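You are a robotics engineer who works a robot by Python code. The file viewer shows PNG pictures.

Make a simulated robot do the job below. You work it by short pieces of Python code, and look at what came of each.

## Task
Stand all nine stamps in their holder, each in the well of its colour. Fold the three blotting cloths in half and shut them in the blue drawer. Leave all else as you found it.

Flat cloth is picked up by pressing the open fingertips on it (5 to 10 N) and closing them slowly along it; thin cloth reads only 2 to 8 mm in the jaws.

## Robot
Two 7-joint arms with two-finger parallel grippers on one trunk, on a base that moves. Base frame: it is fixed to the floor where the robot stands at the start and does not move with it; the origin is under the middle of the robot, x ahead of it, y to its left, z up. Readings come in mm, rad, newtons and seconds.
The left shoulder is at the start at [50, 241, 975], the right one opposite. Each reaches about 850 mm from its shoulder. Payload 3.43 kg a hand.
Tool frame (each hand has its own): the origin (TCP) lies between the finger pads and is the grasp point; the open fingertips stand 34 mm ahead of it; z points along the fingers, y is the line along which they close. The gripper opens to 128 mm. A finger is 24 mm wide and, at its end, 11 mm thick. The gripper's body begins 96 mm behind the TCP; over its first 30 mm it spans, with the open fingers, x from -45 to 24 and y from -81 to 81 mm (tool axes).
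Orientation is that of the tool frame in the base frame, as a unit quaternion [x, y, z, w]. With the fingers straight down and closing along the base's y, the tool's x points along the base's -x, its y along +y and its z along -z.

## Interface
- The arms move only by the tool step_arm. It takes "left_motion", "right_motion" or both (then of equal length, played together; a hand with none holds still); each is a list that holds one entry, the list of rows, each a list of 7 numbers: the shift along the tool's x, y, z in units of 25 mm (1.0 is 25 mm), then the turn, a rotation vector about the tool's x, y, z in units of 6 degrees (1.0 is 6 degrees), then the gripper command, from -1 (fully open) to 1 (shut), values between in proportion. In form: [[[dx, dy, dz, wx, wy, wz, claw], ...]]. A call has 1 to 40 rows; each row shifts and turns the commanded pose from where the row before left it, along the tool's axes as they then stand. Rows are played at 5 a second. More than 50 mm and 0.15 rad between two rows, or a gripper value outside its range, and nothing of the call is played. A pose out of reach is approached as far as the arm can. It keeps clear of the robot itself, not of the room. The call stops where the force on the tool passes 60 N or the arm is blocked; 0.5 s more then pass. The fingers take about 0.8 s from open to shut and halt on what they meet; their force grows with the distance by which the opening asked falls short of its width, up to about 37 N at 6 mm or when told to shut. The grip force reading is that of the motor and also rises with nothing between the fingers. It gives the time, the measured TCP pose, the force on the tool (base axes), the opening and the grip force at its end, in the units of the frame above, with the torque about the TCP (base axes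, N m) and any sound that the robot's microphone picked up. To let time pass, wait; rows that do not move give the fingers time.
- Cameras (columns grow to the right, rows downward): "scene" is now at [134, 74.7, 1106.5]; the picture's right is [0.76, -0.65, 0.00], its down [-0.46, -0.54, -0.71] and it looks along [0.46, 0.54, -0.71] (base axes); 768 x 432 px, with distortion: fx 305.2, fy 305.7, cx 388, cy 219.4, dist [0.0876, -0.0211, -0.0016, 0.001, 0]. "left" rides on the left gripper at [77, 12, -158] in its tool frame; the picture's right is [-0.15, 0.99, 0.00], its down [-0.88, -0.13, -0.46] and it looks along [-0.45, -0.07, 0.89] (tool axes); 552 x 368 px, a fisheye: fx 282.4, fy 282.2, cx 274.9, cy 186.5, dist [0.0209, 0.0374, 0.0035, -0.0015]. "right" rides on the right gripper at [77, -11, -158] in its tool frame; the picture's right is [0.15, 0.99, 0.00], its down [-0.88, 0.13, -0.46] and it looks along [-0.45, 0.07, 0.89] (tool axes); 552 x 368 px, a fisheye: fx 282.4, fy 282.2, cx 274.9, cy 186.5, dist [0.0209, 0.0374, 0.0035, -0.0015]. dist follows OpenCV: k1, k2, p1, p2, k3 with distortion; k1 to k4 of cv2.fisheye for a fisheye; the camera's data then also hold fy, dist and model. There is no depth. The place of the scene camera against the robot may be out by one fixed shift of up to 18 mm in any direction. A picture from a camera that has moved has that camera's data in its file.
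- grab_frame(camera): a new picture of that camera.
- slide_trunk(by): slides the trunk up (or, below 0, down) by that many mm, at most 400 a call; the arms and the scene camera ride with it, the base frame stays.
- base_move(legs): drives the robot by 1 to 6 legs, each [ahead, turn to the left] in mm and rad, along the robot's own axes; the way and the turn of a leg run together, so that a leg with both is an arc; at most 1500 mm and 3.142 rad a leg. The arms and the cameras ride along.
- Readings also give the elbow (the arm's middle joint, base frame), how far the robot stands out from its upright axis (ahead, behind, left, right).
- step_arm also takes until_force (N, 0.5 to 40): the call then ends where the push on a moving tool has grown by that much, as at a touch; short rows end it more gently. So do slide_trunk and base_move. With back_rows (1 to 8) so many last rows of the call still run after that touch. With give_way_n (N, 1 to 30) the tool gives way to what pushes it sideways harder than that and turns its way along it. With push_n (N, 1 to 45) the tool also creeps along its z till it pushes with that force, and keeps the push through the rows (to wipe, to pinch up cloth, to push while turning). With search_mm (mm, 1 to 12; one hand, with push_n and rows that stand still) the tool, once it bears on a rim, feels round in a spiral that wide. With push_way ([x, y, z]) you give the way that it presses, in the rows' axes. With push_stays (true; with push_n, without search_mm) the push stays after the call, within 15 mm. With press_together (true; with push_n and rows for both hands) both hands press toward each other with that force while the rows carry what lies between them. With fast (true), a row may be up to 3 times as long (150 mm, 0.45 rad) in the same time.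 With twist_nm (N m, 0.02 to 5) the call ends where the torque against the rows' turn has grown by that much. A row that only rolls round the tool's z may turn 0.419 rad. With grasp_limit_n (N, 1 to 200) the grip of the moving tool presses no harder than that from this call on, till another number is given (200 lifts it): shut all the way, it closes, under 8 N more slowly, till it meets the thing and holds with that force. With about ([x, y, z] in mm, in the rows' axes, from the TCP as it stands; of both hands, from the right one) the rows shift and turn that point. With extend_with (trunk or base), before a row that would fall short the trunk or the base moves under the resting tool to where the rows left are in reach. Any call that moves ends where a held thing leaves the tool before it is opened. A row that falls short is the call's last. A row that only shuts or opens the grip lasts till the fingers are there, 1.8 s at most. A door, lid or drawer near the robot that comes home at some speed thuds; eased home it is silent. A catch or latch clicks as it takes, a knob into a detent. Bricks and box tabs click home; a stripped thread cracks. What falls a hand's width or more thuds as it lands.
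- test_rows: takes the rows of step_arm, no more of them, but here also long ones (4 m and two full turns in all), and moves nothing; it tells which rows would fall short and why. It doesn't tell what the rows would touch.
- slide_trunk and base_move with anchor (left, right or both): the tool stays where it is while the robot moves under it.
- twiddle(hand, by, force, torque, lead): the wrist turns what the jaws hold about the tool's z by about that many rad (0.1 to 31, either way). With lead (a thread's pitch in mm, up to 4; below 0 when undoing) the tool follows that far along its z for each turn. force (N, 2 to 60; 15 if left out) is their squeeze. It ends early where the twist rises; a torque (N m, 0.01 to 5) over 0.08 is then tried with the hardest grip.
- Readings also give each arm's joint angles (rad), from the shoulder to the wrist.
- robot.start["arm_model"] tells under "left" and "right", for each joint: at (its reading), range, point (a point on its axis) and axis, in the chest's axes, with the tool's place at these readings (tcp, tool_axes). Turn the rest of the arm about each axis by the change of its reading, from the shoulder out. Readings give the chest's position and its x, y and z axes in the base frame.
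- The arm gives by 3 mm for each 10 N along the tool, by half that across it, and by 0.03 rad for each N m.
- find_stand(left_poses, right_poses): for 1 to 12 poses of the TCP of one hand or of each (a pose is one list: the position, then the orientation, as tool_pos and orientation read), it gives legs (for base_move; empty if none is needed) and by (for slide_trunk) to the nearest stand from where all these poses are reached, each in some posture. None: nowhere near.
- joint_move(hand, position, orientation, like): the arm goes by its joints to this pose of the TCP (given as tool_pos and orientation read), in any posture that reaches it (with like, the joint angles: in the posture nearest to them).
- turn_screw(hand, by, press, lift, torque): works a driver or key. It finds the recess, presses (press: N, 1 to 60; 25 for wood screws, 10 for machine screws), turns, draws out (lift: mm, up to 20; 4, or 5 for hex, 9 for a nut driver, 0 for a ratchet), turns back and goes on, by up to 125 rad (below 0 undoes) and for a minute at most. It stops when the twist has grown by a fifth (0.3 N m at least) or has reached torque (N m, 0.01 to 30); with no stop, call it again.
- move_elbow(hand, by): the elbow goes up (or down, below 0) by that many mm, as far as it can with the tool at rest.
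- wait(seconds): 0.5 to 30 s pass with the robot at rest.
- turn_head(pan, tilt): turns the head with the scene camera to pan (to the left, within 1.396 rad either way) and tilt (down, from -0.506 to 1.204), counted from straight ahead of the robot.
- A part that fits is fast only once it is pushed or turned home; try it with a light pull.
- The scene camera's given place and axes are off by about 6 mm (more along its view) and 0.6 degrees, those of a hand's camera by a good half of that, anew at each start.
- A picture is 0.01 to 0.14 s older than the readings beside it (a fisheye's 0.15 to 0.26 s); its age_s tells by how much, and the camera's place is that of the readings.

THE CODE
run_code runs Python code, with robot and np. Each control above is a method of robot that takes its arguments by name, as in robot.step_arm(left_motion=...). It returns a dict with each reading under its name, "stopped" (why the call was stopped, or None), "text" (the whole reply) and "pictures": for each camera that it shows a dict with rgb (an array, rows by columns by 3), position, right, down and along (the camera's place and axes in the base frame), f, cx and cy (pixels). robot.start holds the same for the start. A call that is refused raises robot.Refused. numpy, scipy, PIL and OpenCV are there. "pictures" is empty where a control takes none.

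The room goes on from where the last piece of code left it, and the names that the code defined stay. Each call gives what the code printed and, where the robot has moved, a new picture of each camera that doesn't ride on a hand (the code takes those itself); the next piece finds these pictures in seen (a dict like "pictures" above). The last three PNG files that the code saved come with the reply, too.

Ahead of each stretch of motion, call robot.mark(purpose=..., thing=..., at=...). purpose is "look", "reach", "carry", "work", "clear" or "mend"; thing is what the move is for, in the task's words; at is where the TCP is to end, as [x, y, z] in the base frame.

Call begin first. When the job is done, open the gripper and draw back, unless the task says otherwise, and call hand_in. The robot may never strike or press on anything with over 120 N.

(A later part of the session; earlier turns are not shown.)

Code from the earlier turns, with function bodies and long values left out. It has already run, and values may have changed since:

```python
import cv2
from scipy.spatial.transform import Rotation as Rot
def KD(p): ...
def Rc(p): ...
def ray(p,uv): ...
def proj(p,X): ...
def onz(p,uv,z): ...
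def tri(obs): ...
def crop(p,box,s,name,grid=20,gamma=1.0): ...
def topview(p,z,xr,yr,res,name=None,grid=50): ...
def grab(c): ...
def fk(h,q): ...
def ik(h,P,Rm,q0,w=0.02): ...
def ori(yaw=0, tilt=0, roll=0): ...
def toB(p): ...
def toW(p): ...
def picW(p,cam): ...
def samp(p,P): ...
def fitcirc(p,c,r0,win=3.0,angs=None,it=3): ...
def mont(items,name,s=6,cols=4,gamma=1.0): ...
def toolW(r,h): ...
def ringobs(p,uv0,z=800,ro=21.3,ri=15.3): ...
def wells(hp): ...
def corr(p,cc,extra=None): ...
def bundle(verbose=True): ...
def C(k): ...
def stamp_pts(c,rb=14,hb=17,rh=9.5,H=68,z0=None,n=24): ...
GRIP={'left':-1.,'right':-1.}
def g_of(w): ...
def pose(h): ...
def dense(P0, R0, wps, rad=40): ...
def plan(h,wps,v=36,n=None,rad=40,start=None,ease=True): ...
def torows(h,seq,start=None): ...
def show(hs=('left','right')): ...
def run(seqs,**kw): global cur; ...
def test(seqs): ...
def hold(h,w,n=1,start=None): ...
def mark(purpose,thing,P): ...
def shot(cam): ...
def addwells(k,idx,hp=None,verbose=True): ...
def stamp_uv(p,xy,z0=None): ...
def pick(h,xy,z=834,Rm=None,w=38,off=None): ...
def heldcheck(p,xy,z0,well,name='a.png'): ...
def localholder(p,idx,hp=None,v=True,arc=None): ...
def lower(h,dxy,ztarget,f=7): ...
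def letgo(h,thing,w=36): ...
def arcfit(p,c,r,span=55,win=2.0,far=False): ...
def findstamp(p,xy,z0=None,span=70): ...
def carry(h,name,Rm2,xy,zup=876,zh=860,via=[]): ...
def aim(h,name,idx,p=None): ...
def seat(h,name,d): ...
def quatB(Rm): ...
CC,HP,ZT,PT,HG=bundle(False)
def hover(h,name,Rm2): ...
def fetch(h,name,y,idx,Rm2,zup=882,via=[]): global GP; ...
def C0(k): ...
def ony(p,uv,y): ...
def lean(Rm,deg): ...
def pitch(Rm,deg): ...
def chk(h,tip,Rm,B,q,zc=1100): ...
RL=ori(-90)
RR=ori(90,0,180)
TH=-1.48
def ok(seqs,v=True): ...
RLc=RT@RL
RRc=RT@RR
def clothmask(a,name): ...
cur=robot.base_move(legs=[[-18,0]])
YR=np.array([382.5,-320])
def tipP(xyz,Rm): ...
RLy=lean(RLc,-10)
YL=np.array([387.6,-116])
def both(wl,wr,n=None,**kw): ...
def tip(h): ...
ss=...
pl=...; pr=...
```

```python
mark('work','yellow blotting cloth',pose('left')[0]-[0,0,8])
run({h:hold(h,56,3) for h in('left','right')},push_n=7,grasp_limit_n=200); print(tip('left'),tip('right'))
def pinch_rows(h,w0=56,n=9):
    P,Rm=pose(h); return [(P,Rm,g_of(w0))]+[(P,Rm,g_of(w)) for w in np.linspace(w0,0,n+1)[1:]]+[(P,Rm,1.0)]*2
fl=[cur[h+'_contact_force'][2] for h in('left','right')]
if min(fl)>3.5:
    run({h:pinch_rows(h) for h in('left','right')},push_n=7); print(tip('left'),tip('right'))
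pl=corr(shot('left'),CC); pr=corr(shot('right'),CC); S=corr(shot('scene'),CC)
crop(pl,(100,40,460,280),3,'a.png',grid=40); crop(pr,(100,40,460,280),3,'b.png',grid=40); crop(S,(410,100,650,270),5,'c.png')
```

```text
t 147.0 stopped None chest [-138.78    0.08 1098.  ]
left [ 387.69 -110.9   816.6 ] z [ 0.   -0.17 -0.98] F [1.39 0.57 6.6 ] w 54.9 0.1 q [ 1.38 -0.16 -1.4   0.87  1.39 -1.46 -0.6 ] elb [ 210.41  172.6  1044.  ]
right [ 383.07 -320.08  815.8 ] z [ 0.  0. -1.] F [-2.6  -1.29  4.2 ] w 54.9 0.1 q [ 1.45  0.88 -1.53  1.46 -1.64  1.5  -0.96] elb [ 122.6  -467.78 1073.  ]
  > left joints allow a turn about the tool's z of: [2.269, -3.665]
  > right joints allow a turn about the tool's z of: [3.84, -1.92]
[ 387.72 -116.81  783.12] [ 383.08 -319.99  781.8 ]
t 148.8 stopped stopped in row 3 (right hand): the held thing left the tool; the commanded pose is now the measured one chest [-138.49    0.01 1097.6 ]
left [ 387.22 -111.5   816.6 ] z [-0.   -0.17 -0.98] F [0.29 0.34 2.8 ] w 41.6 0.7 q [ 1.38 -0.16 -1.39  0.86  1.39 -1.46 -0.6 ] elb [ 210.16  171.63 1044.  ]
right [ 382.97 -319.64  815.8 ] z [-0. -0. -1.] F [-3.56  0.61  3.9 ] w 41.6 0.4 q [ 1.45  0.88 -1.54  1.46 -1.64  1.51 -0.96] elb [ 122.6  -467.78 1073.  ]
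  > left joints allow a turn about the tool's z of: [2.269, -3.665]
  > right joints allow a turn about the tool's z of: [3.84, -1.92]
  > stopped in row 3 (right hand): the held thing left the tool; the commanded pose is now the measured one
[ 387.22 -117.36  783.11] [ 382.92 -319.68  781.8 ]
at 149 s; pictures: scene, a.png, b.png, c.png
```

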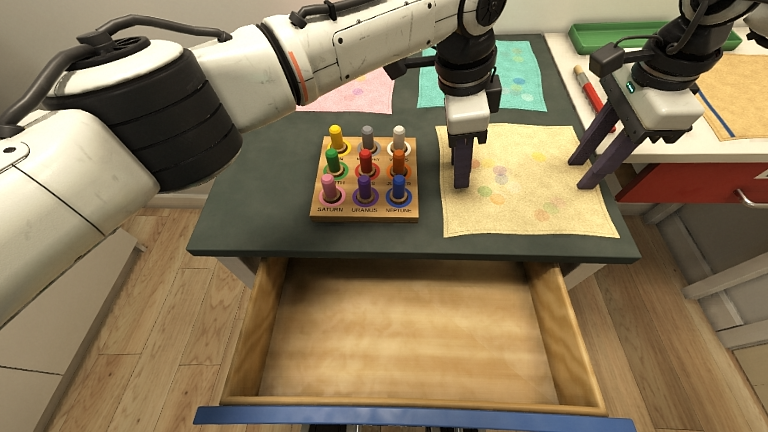

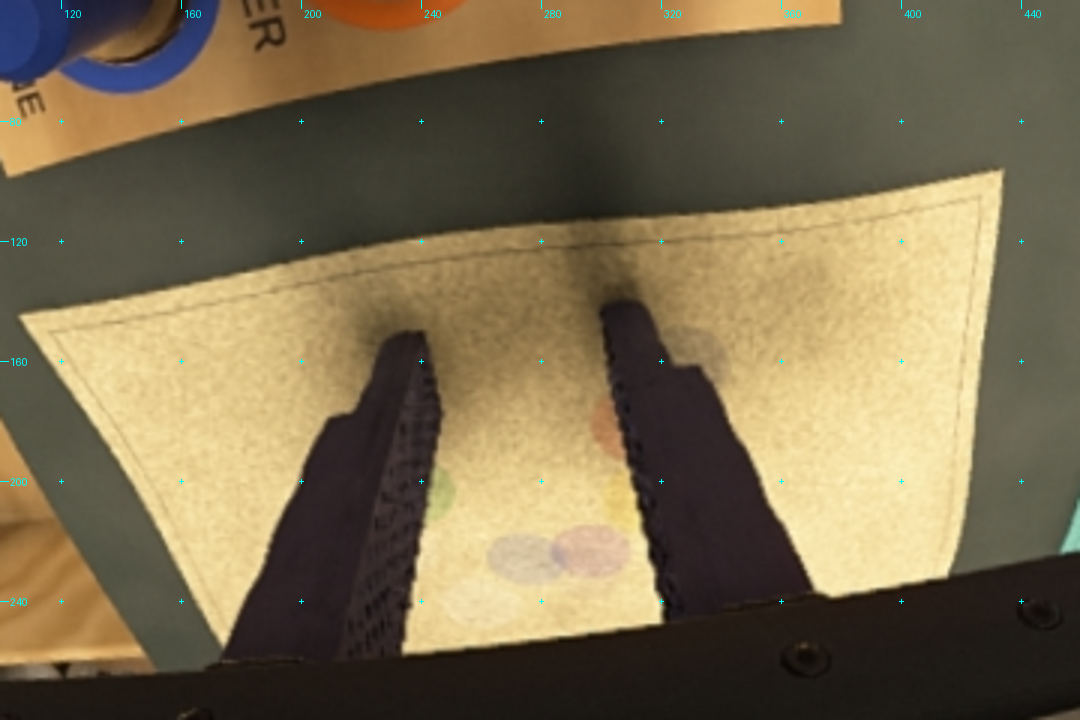

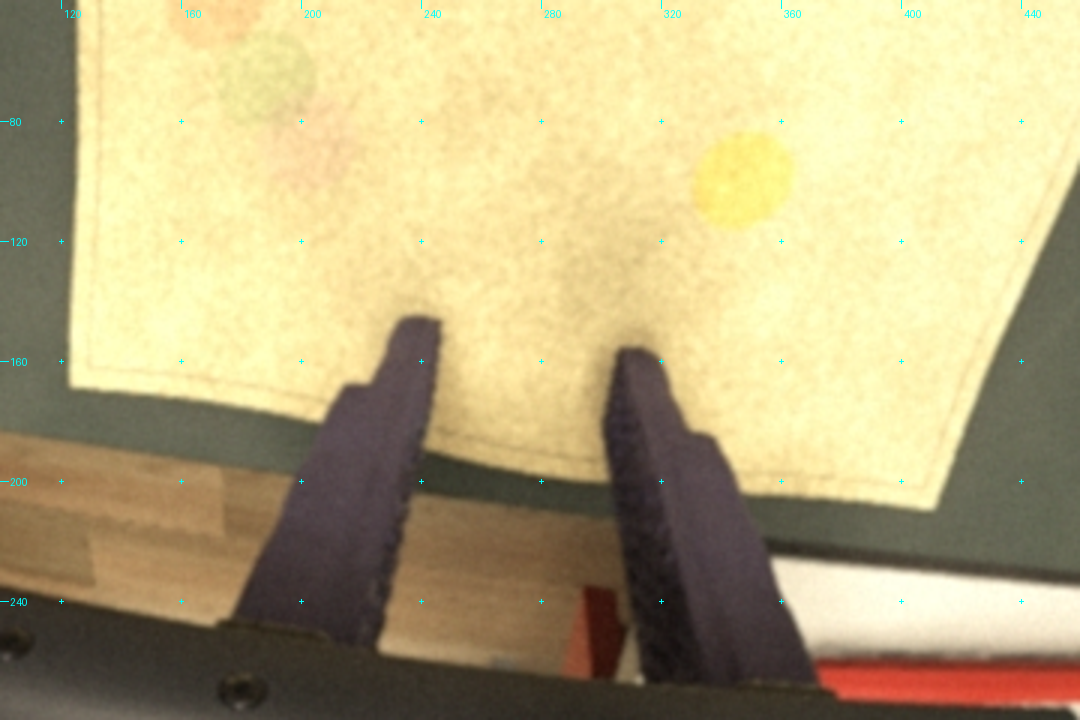

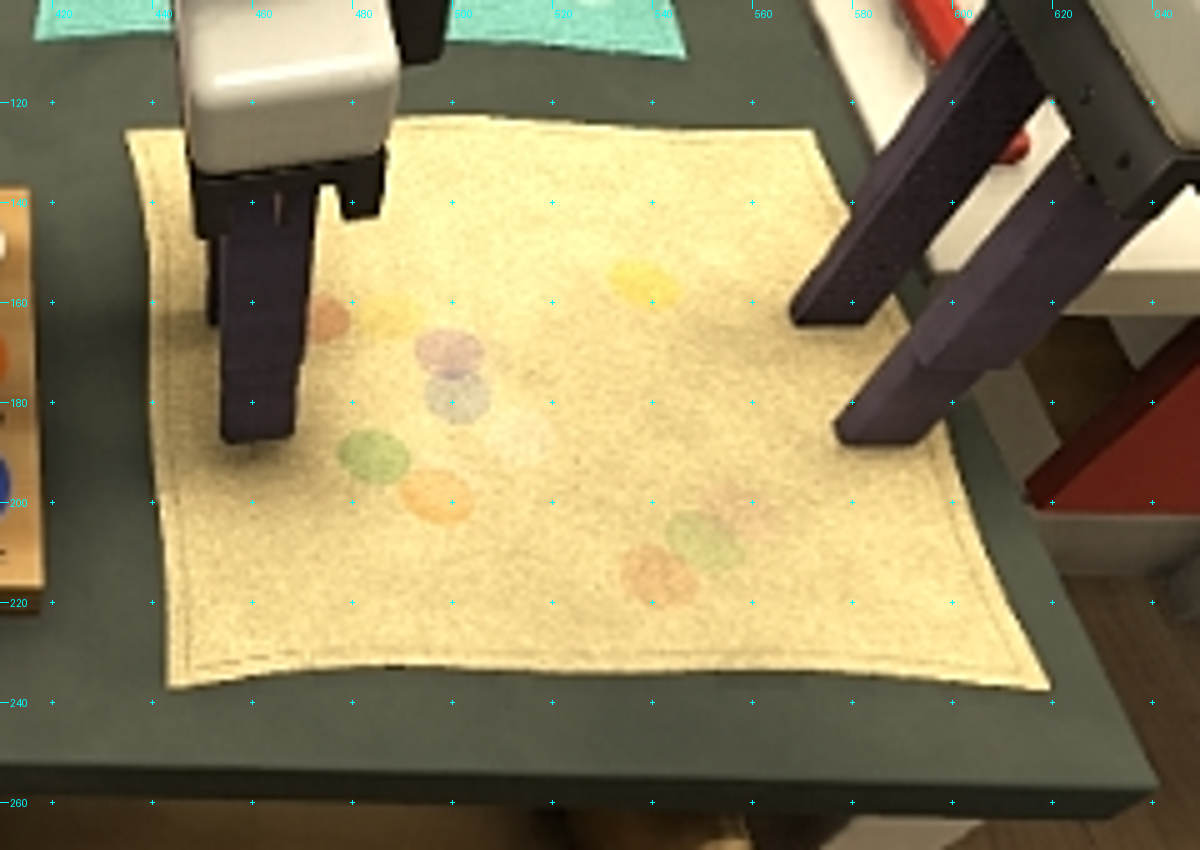

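```python
def pinch_rows(h,w0,n=10,pre=4,w1=0):
    P,Rm=pose(h); return [(P,Rm,GRIP[h])]*pre+[(P,Rm,g_of(w)) for w in np.linspace(w0,w1,n+1)[1:]]+[(P,Rm,g_of(w1))]*2
GRIP['left']=GRIP['right']=g_of(42)
run({h:pinch_rows(h,42,10,5) for h in('left','right')},push_n=9); print(tip('left'),tip('right'))
def views():
    global pl,pr,S
    pl=corr(shot('left'),CC); pr=corr(shot('right'),CC); S=corr(shot('scene'),CC)
views()
crop(pl,(100,40,460,280),3,'a.png',grid=40); crop(pr,(100,40,460,280),3,'b.png',grid=40); crop(S,(410,100,650,270),5,'c.png')
```

```text
t 158.1 stopped None chest [-139.51    0.48 1097.8 ]
left [ 387.04 -112.59  816.4 ] z [ 0.01 -0.18 -0.98] F [1.14 0.02 8.1 ] w 2.4 12.3 q [ 1.38 -0.16 -1.39  0.86  1.38 -1.46 -0.59] elb [ 209.91  170.66 1043.  ]
right [ 382.49 -319.11  815.6 ] z [ 0.   -0.01 -1.  ] F [-3.62 -0.82  9.9 ] w 2.4 19.4 q [ 1.45  0.88 -1.53  1.46 -1.65  1.51 -0.96] elb [ 123.81 -467.06 1072.  ]
  > left joints allow a turn about the tool's z of: [2.269, -3.665]
  > right joints allow a turn about the tool's z of: [3.84, -1.92]
[ 387.23 -118.57  782.93] [ 382.51 -319.35  781.6 ]
at 158 s; pictures: scene, a.png, b.png, c.png
```

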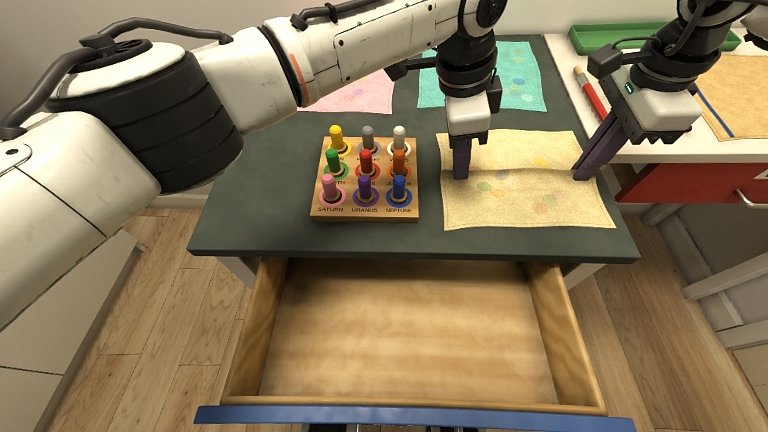

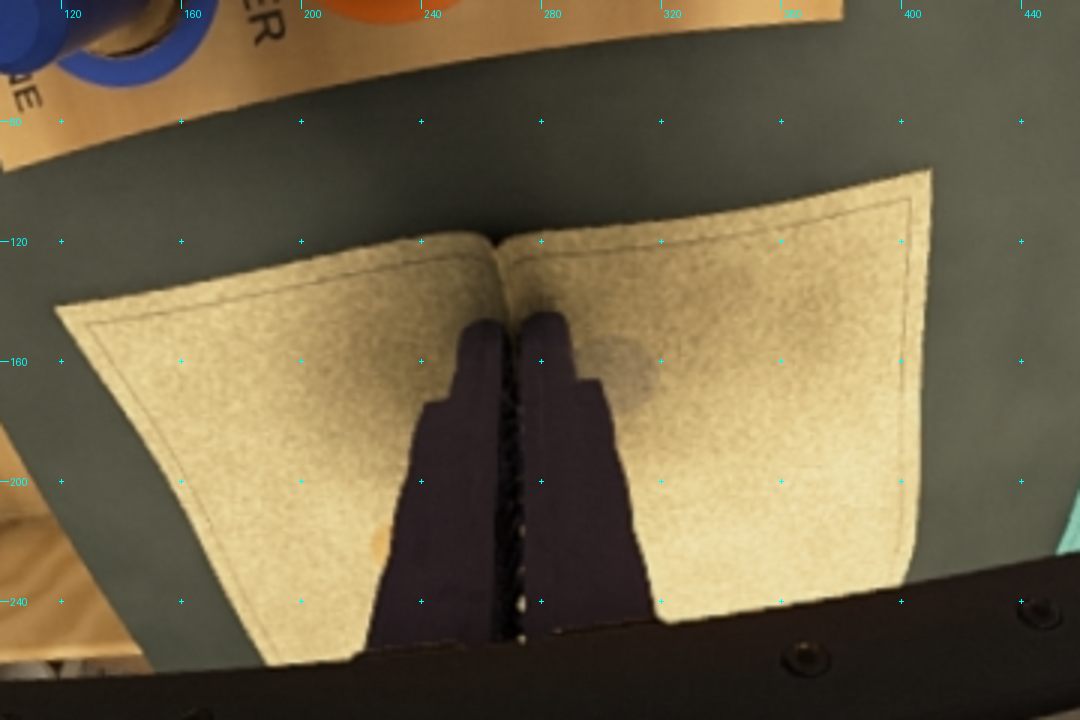

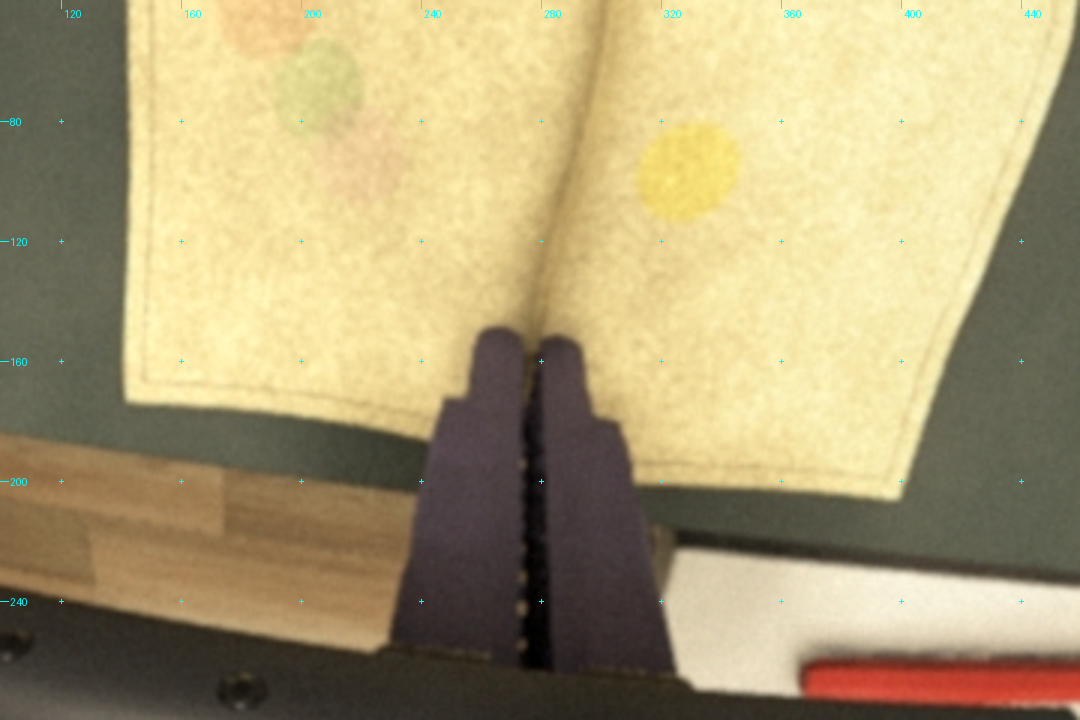

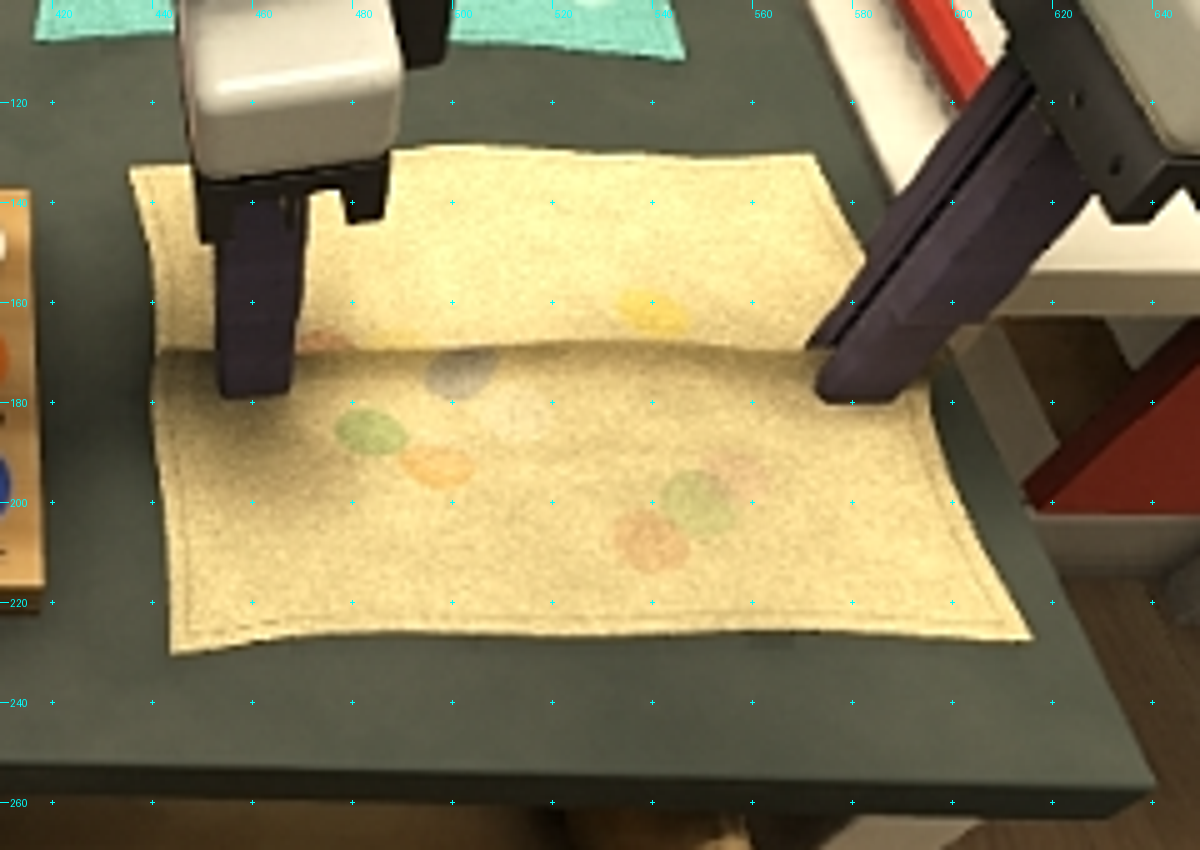

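```python
tl,tr=tip('left'),tip('right'); SP=np.linalg.norm((tl-tr)[:2]); print(SP)
def pair(x,yc,z,ln=0,tilt=0,yaw=TH,sp=None):
    sp=SP if sp is None else sp
    Rz=Rot.from_euler('z',yaw,degrees=True).as_matrix(); c=np.array([x,yc,z]); d=Rz@[0,sp/2,0]
    Ra=Rz@pitch(lean(RL,ln),tilt); Rb_=Rz@pitch(RR,tilt)
    return (tipP(c+d,Ra),Ra),(tipP(c-d,Rb_),Rb_)
def pairpath(ws,**kw):
    ps=[pair(*w) for w in ws]; return both([p[0] for p in ps],[p[1] for p in ps],**kw)
c=(tl+tr)/2
ss=pairpath([(c[0],c[1],850,-10),(c[0]-25,c[1],918,-12),(300,c[1],918,-12)],v=22,rad=30)
if ok(ss):
    mark('work','yellow blotting cloth',[300,c[1]+100,950]); run(ss); print(tip('left'),tip('right'))
views()
crop(pl,(0,0,552,368),2,'a.png',grid=40); crop(pr,(0,0,552,368),2,'b.png',grid=40); crop(S,(410,80,768,300),4,'c.png')
```

```text
200.83962352136928
every row is in reach
t 160.8 stopped None chest [-138.1    -0.09 1096.6 ]
left [ 304.56 -111.65  946.5 ] z [-0.01 -0.2  -0.98] F [ 1.54 -1.64  0.1 ] w 2.4 12.2 q [ 1.53 -0.04 -1.25  1.32  1.5  -1.68 -0.25] elb [ 221.12  210.11 1090.  ]
right [ 297.37 -320.38  946.7 ] z [ 0.  0. -1.] F [-1.76  1.18  1.1 ] w 2.4 19.5 q [ 1.65  1.09 -1.39  1.83 -1.47  1.8  -0.79] elb [  72.09 -507.41 1112.  ]
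  > left joints allow a turn about the tool's z of: [2.618, -3.316]
  > right joints allow a turn about the tool's z of: [3.665, -2.094]
[ 304.13 -118.4   913.18] [ 297.39 -320.28  912.7 ]
at 162 s; pictures: scene, a.png, b.png, c.png
```

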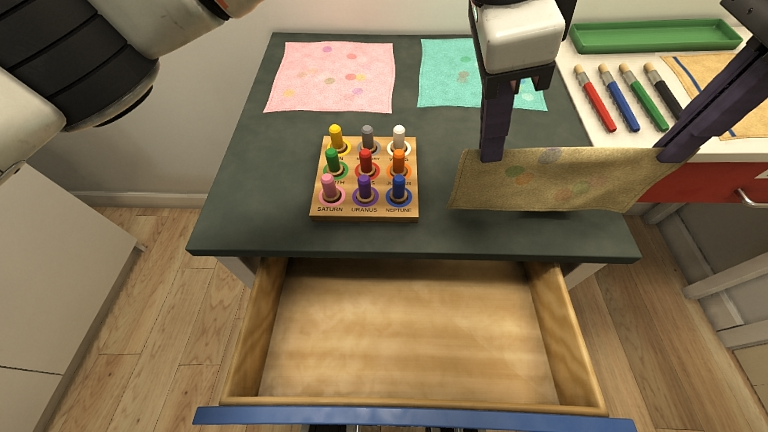

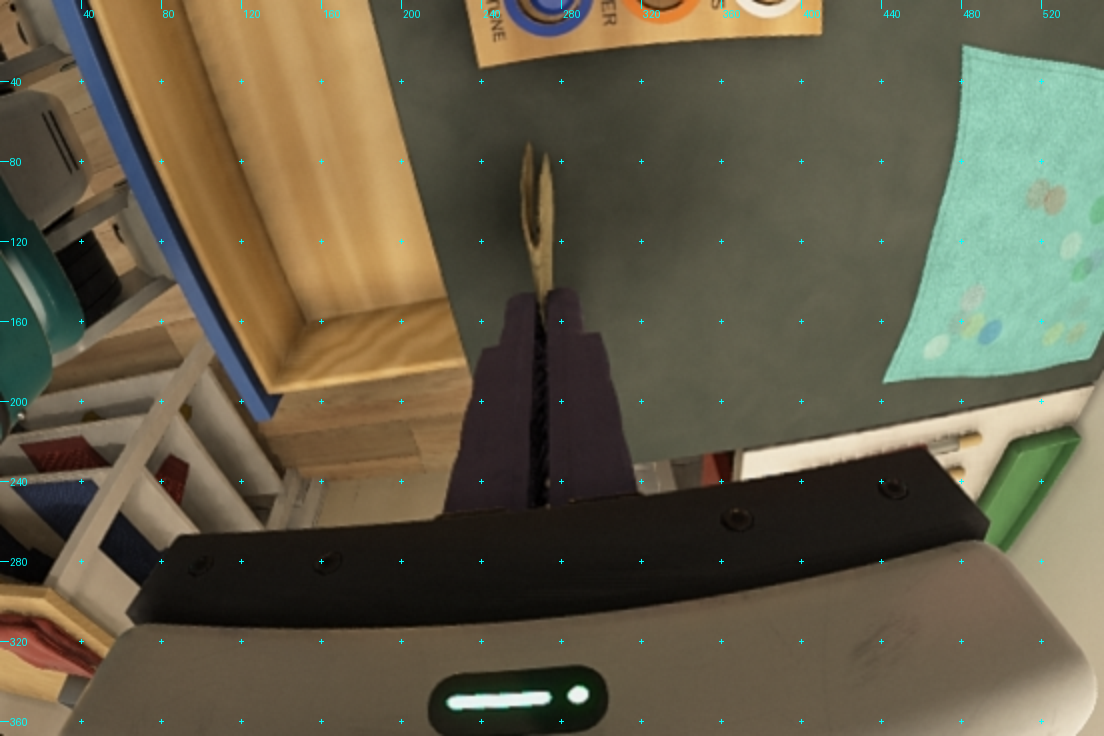

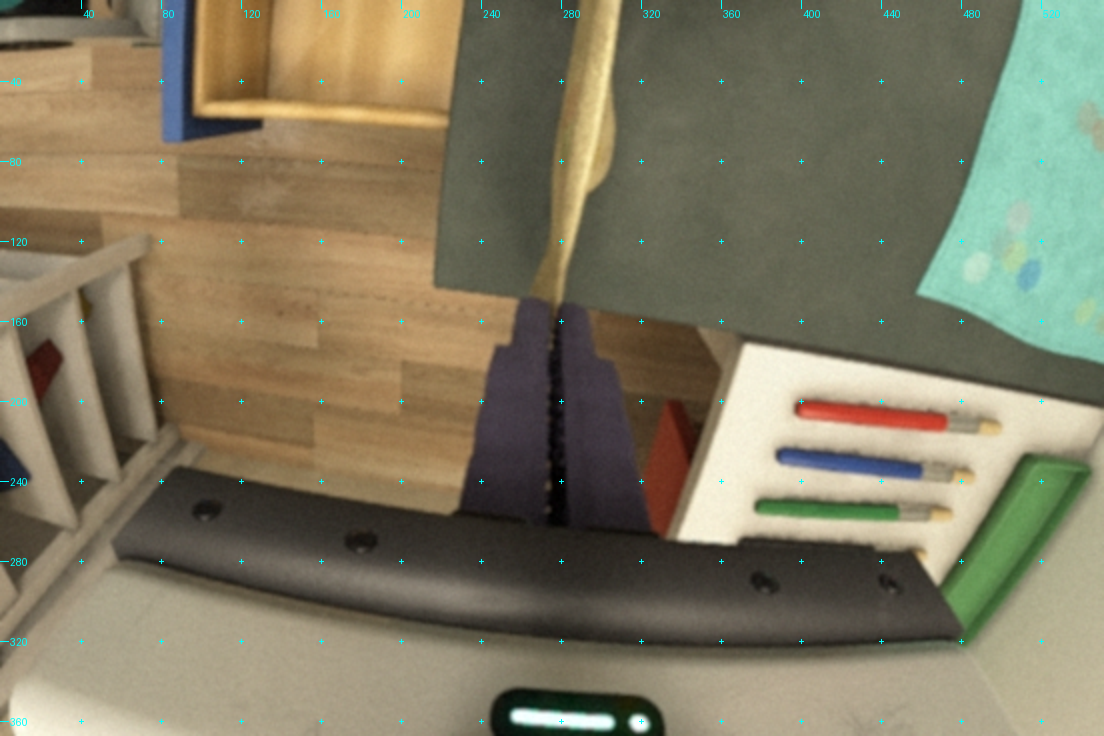

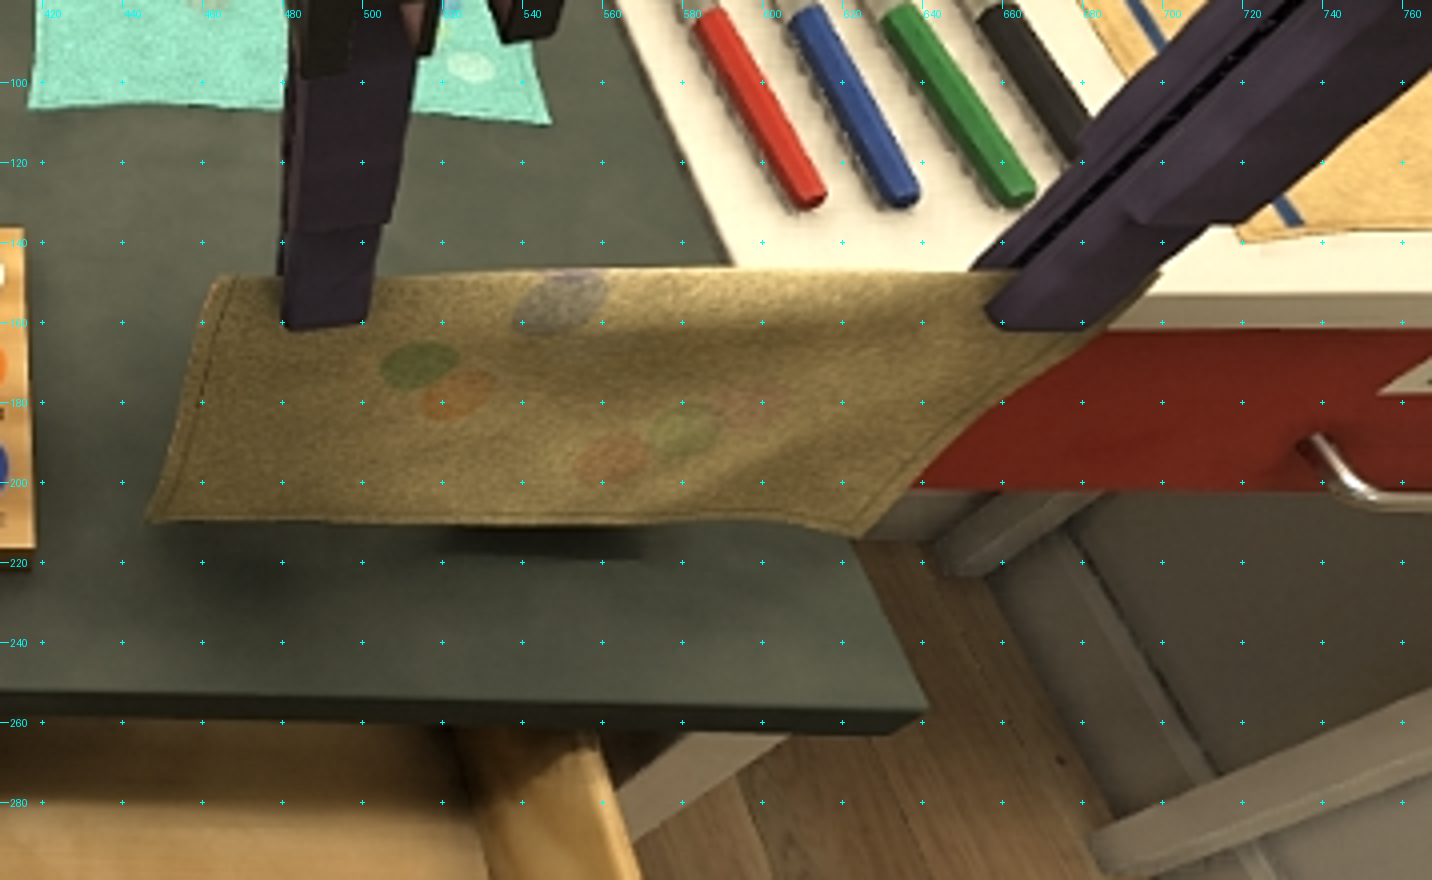

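```python
print('floor corner',tri([(pr,(133.5,50.5)),(pl,(153,159.5))]),'top corner',tri([(pr,(103.5,50)),(pl,(139,192.5)),(S,(596,406))]))
print('bottom corner',tri([(pl,(263.5,70.5)),(S,(446,210))]))
YC=-20
ss=pairpath([(225,-195,910,-8),(214,YC-15,895,0),(214,YC,775,0)],v=26,rad=45)
s2=[pair(*w) for w in [(205,YC,748),(150,YC,706),(95,YC,652,0,-5)]]
full={h:ss[h]+plan(h,[p[i] for p in s2],n=10,start=ss[h][-1][:2]) for i,h in enumerate(('left','right'))}
if ok(full):
    mark('carry','yellow blotting cloth',[95,YC+100,686]); run(ss); print(tip('left'),tip('right'))
views()
crop(pl,(0,0,552,368),2,'a.png',grid=40); crop(pr,(0,0,552,368),2,'b.png',grid=40); crop(S,(220,180,620,432),3,'c.png')
```

```text
floor corner (array([  43.71, -251.93,  636.84]), [array([-0.1, -0. ]), array([ 0.1, -0. ])]) top corner (array([  48.55, -249.95,  737.15]), [array([0.3, 0.9]), array([-1.6, -2. ]), array([ 2.2, -1.4])])
bottom corner (array([301.95, -85.46, 793.73]), [array([-0.2, -0.8]), array([ 0.6, -0.1])])
every row is in reach
t 165.7 stopped None chest [-138.01   -0.12 1098.2 ]
left [215.55  79.66 808.1 ] z [-0. -0. -1.] F [-1.68 -0.91  0.  ] w 2.4 11.9 q [ 1.37  0.53 -1.55  2.06  1.38 -1.58 -0.06] elb [ 185.3   379.43 1044.  ]
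right [ 212.14 -120.43  808.4 ] z [-0.  0. -1.] F [-2.35  0.92 -1.1 ] w 2.4 19.0 q [ 1.44  0.67 -1.62  2.14 -1.73  1.52 -0.07] elb [ 165.67 -416.93 1063.  ]
  > left joints allow a turn about the tool's z of: [2.967, -3.142]
  > right joints allow a turn about the tool's z of: [3.142, -2.967]
[215.53  79.57 774.1 ] [ 212.   -120.36  774.4 ]
at 167 s; pictures: scene, a.png, b.png, c.png
```

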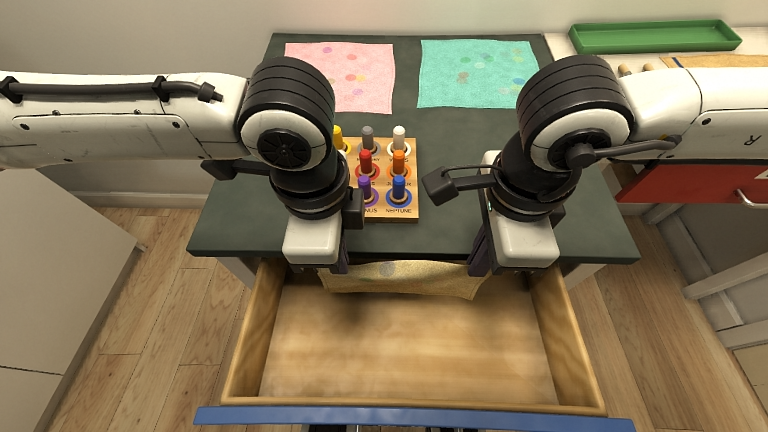

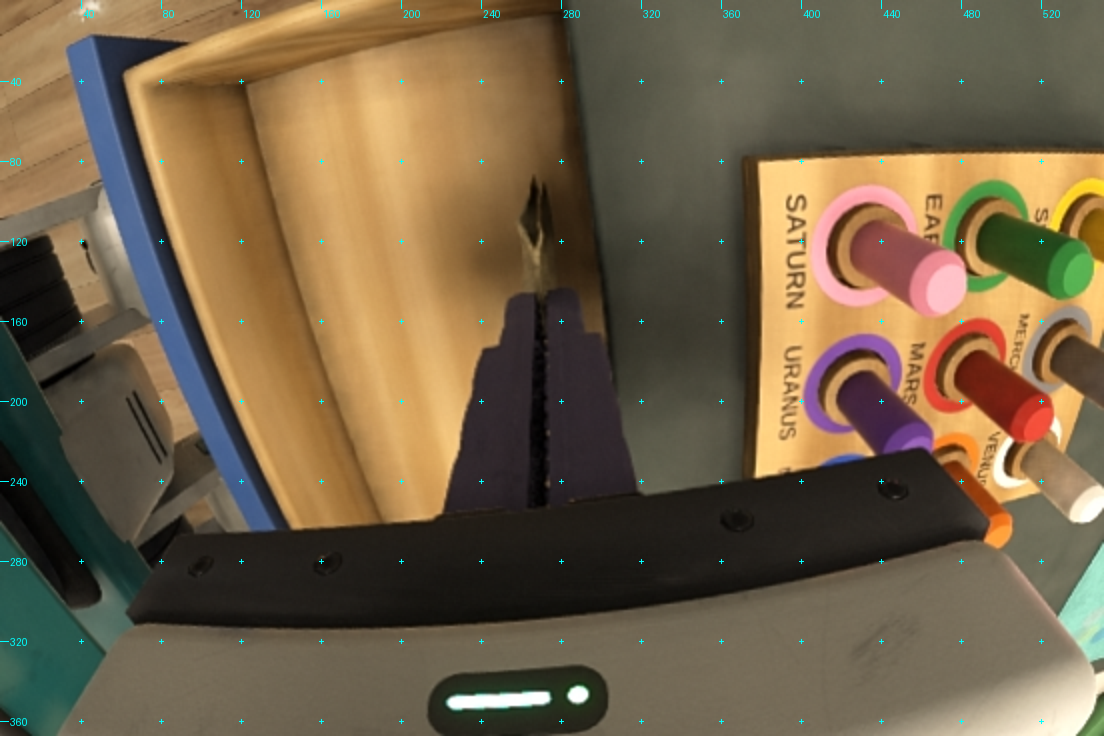

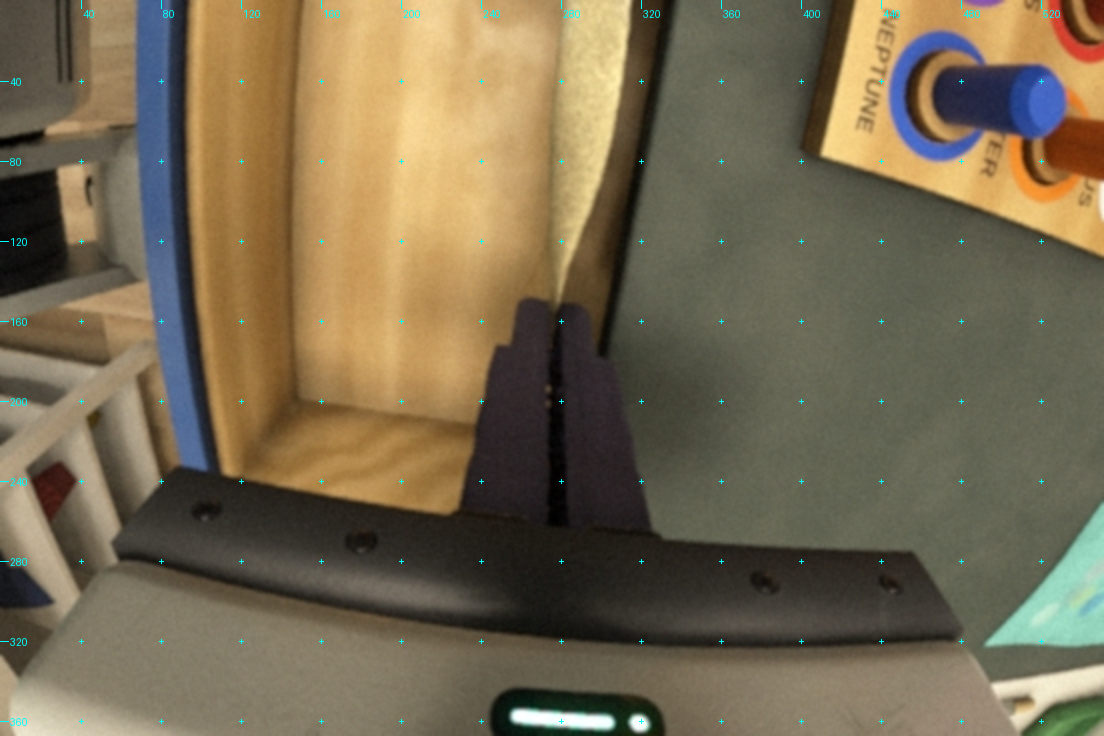

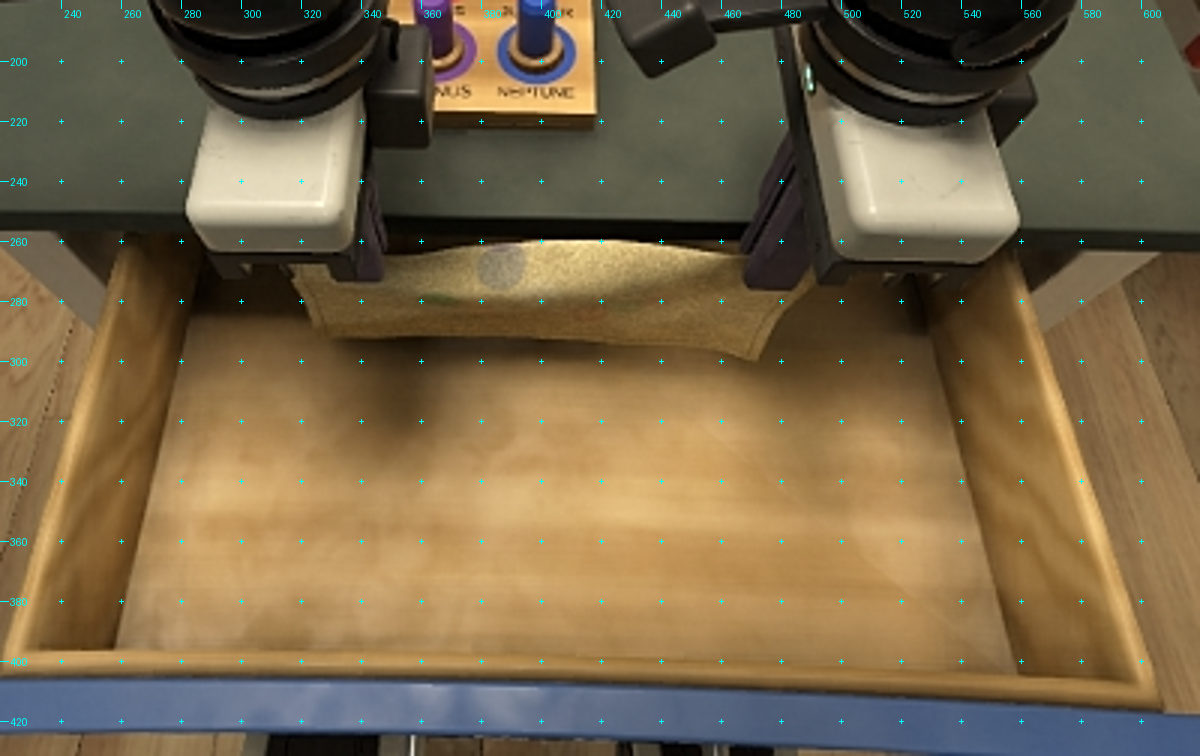

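```python
ss=pairpath([(208,YC,761),(160,YC+1,726),(92,YC+3,656,0,-5)],v=14,rad=25)
if ok(ss):
    run(ss); print(tip('left'),tip('right'))
views()
crop(pl,(0,0,552,368),2,'a.png',grid=40); crop(pr,(0,0,552,368),2,'b.png',grid=40); crop(S,(220,180,620,432),3,'c.png')
```

```text
every row is in reach
t 169.9 stopped None chest [-138.13   -0.19 1097.7 ]
left [ 97.72  82.91 690.6 ] z [-0.08 -0.   -1.  ] F [ 1.46 -2.75 -0.6 ] w 2.4 12.5 q [ 1.1   0.52 -1.8   2.21  1.05 -1.45  0.16] elb [159.09 377.93 969.  ]
right [  92.07 -117.85  690.6 ] z [-0.08  0.   -1.  ] F [-0.68  2.55 -1.6 ] w 2.4 19.5 q [ 1.15  0.64 -1.87  2.28 -2.11  1.39  0.19] elb [ 147.52 -411.21  987.  ]
  > left joints allow a turn about the tool's z of: [3.491, -3.316]
  > right joints allow a turn about the tool's z of: [3.316, -3.491]
[ 94.89  82.83 656.72] [  89.27 -117.75  656.72]
at 170 s; pictures: scene, a.png, b.png, c.png
```

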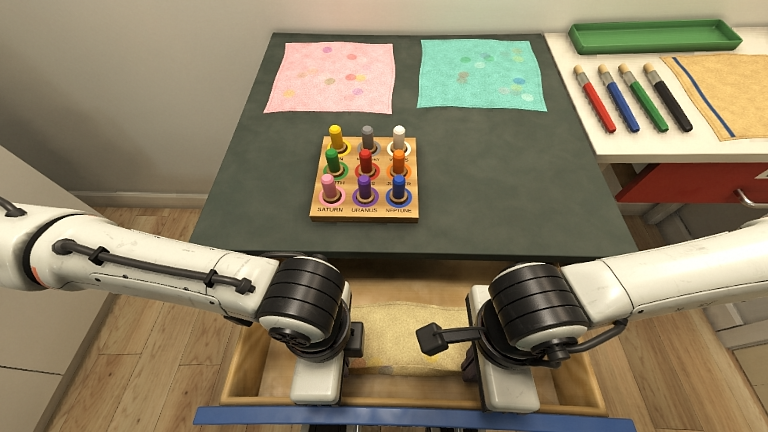

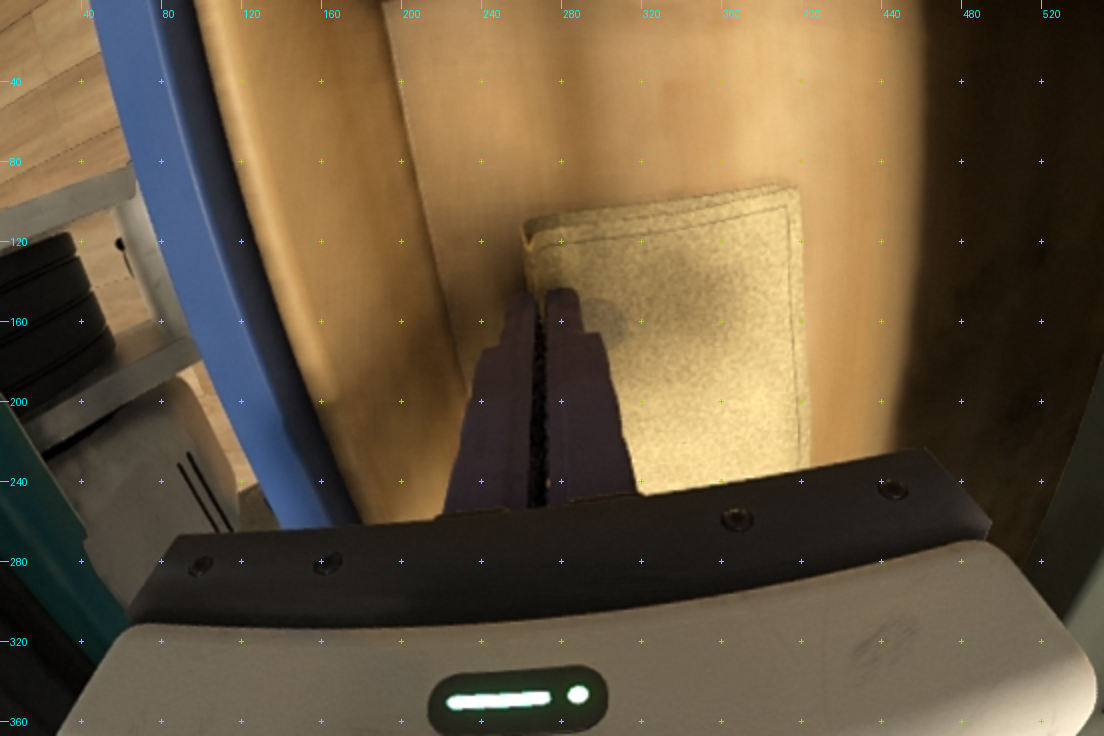

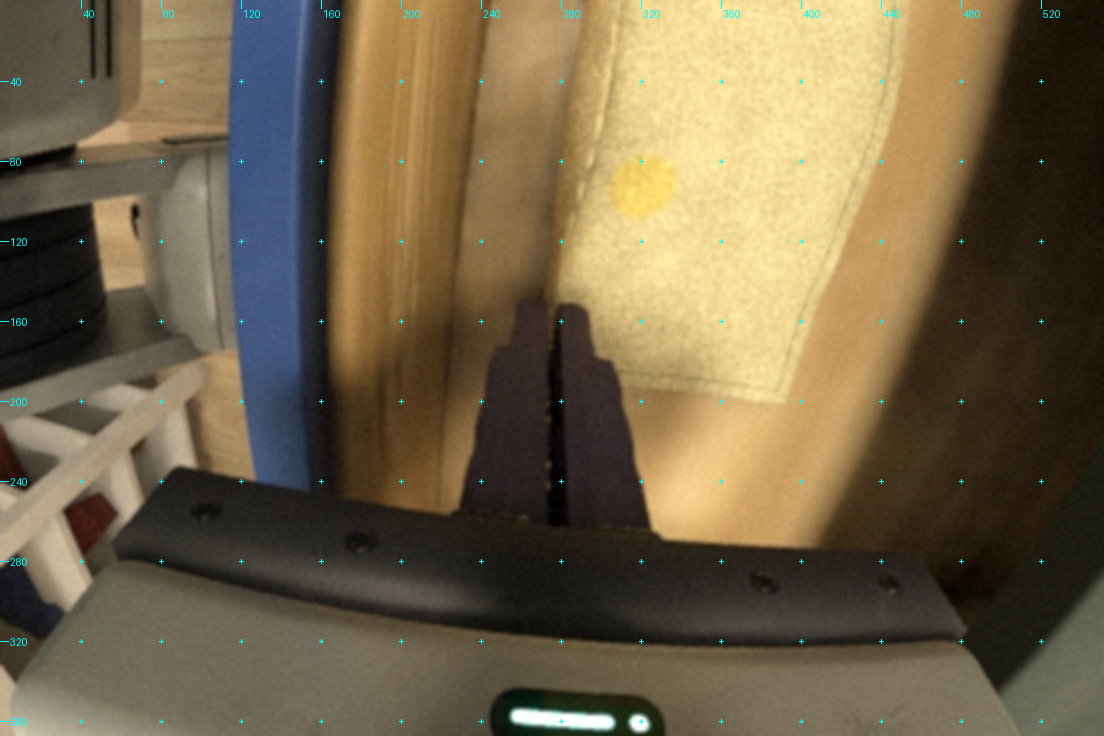

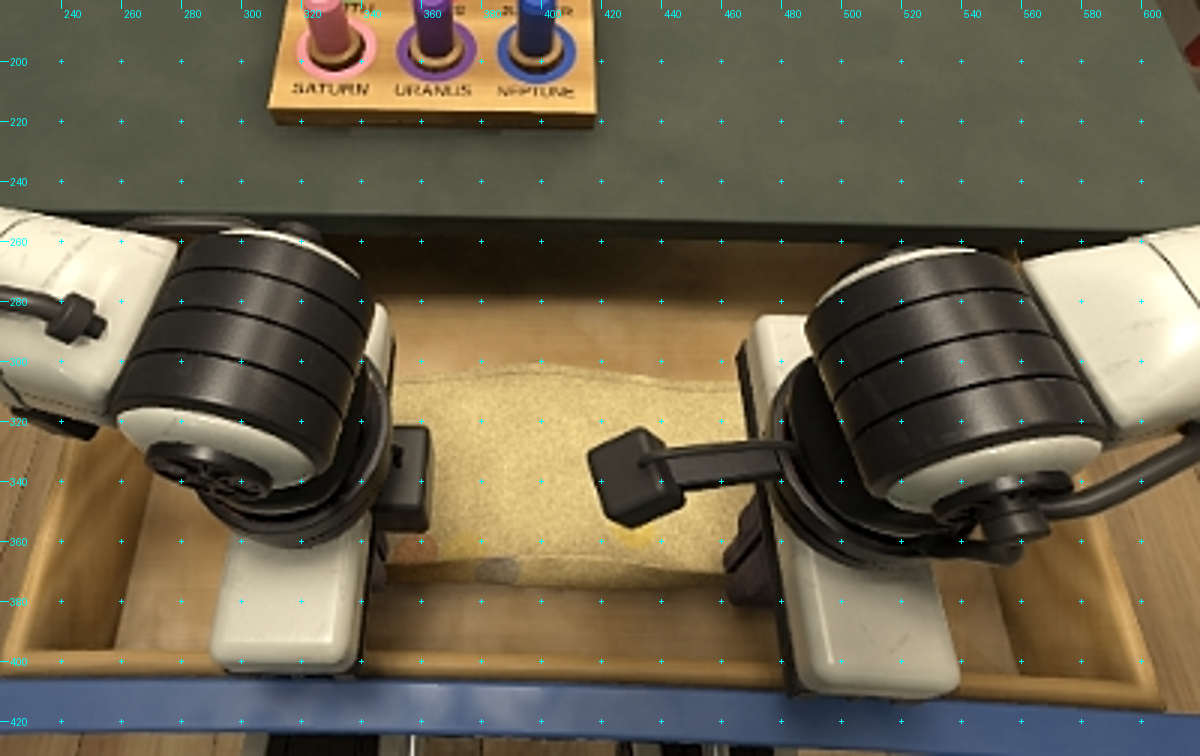

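```python
def release(thing,w=22):
    mark('clear',thing,pose('left')[0]+[0,0,40]); run({h:hold(h,w,1) for h in('left','right')})
release('yellow blotting cloth')
Rg=ori(-4.8,28,180)
def contactP(xy,z,Rm):  # TCP for the tips' lower edge at xy,z
    sx=-np.sign(Rm[2,0]); return np.r_[xy,z]-34*Rm[:,2]-sx*11*Rm[:,0]
GC=np.array([589.,-185])
(Pl,Rl_),(Pr,Rr_)=pose('left'),pose('right')
wl=[(Pl+[-9,0,14],Rl_,22),(Pl+[-4,0,60],Rl_,22),(Pl+[25,0,135],Rl_,22),([250,95,905],RLc,44)]
wr=[(Pr+[-9,0,14],Rr_,22),(Pr+[-4,0,60],Rr_,22),(Pr+[25,0,135],Rr_,22),([260,-160,875],ori(55,5,180),50),(contactP(GC+[-25,0],825,Rg),Rg,100),(contactP(GC,787,Rg),Rg,100)]
sr=plan('right',wr,rad=30,v=32); sl=plan('left',wl,rad=30,v=32); sl=sl+[sl[-1]]*(len(sr)-len(sl))
ss={'left':sl,'right':sr}; print(len(sr))
if ok(ss):
    mark('reach','green blotting cloth',contactP(GC,781,Rg)); run(ss); print(tip('right'))
views()
crop(pl,(0,0,552,368),2,'a.png',grid=40); crop(pr,(0,0,552,368),2,'b.png',grid=40); crop(S,(220,240,620,432),3,'c.png')
```

```text
t 170.6 stopped None chest [-138.1    -0.09 1097.7 ]
left [ 97.55  83.06 690.5 ] z [-0.08 -0.   -1.  ] F [ 1.2  -2.17 -1.  ] w 22.4 0.2 q [ 1.1   0.52 -1.8   2.21  1.05 -1.45  0.16] elb [159.09 377.93 968.  ]
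right [  91.85 -117.89  690.5 ] z [-0.08  0.   -1.  ] F [-0.76  1.85 -1.6 ] w 22.4 0.1 q [ 1.15  0.64 -1.87  2.28 -2.11  1.39  0.19] elb [ 146.55 -410.96  987.  ]
  > left joints allow a turn about the tool's z of: [3.491, -3.316]
  > right joints allow a turn about the tool's z of: [3.316, -3.491]
23
every row is in reach
t 175.7 stopped None chest [-138.1    -0.09 1099.7 ]
left [251.17  94.43 904.1 ] z [-0.01  0.   -1.  ] F [-1.61 -1.86  0.6 ] w 42.3 0.0 q [ 1.53  0.54 -1.39  1.96  1.6  -1.74 -0.18] elb [ 188.23  382.81 1091.  ]
right [ 583.48 -183.01  821.1 ] z [ 0.46 -0.04 -0.89] F [-2.17  1.18  0.4 ] w 100.4 0.1 q [ 1.41  0.3  -1.49  0.87 -2.02  1.12  0.73] elb [ 209.37 -315.63 1054.  ]
  > left joints allow a turn about the tool's z of: [2.793, -3.142]
  > right joints allow a turn about the tool's z of: [2.443, -3.665]
[ 599.27 -184.3   791.02]
at 176 s; pictures: scene, a.png, b.png, c.png
```

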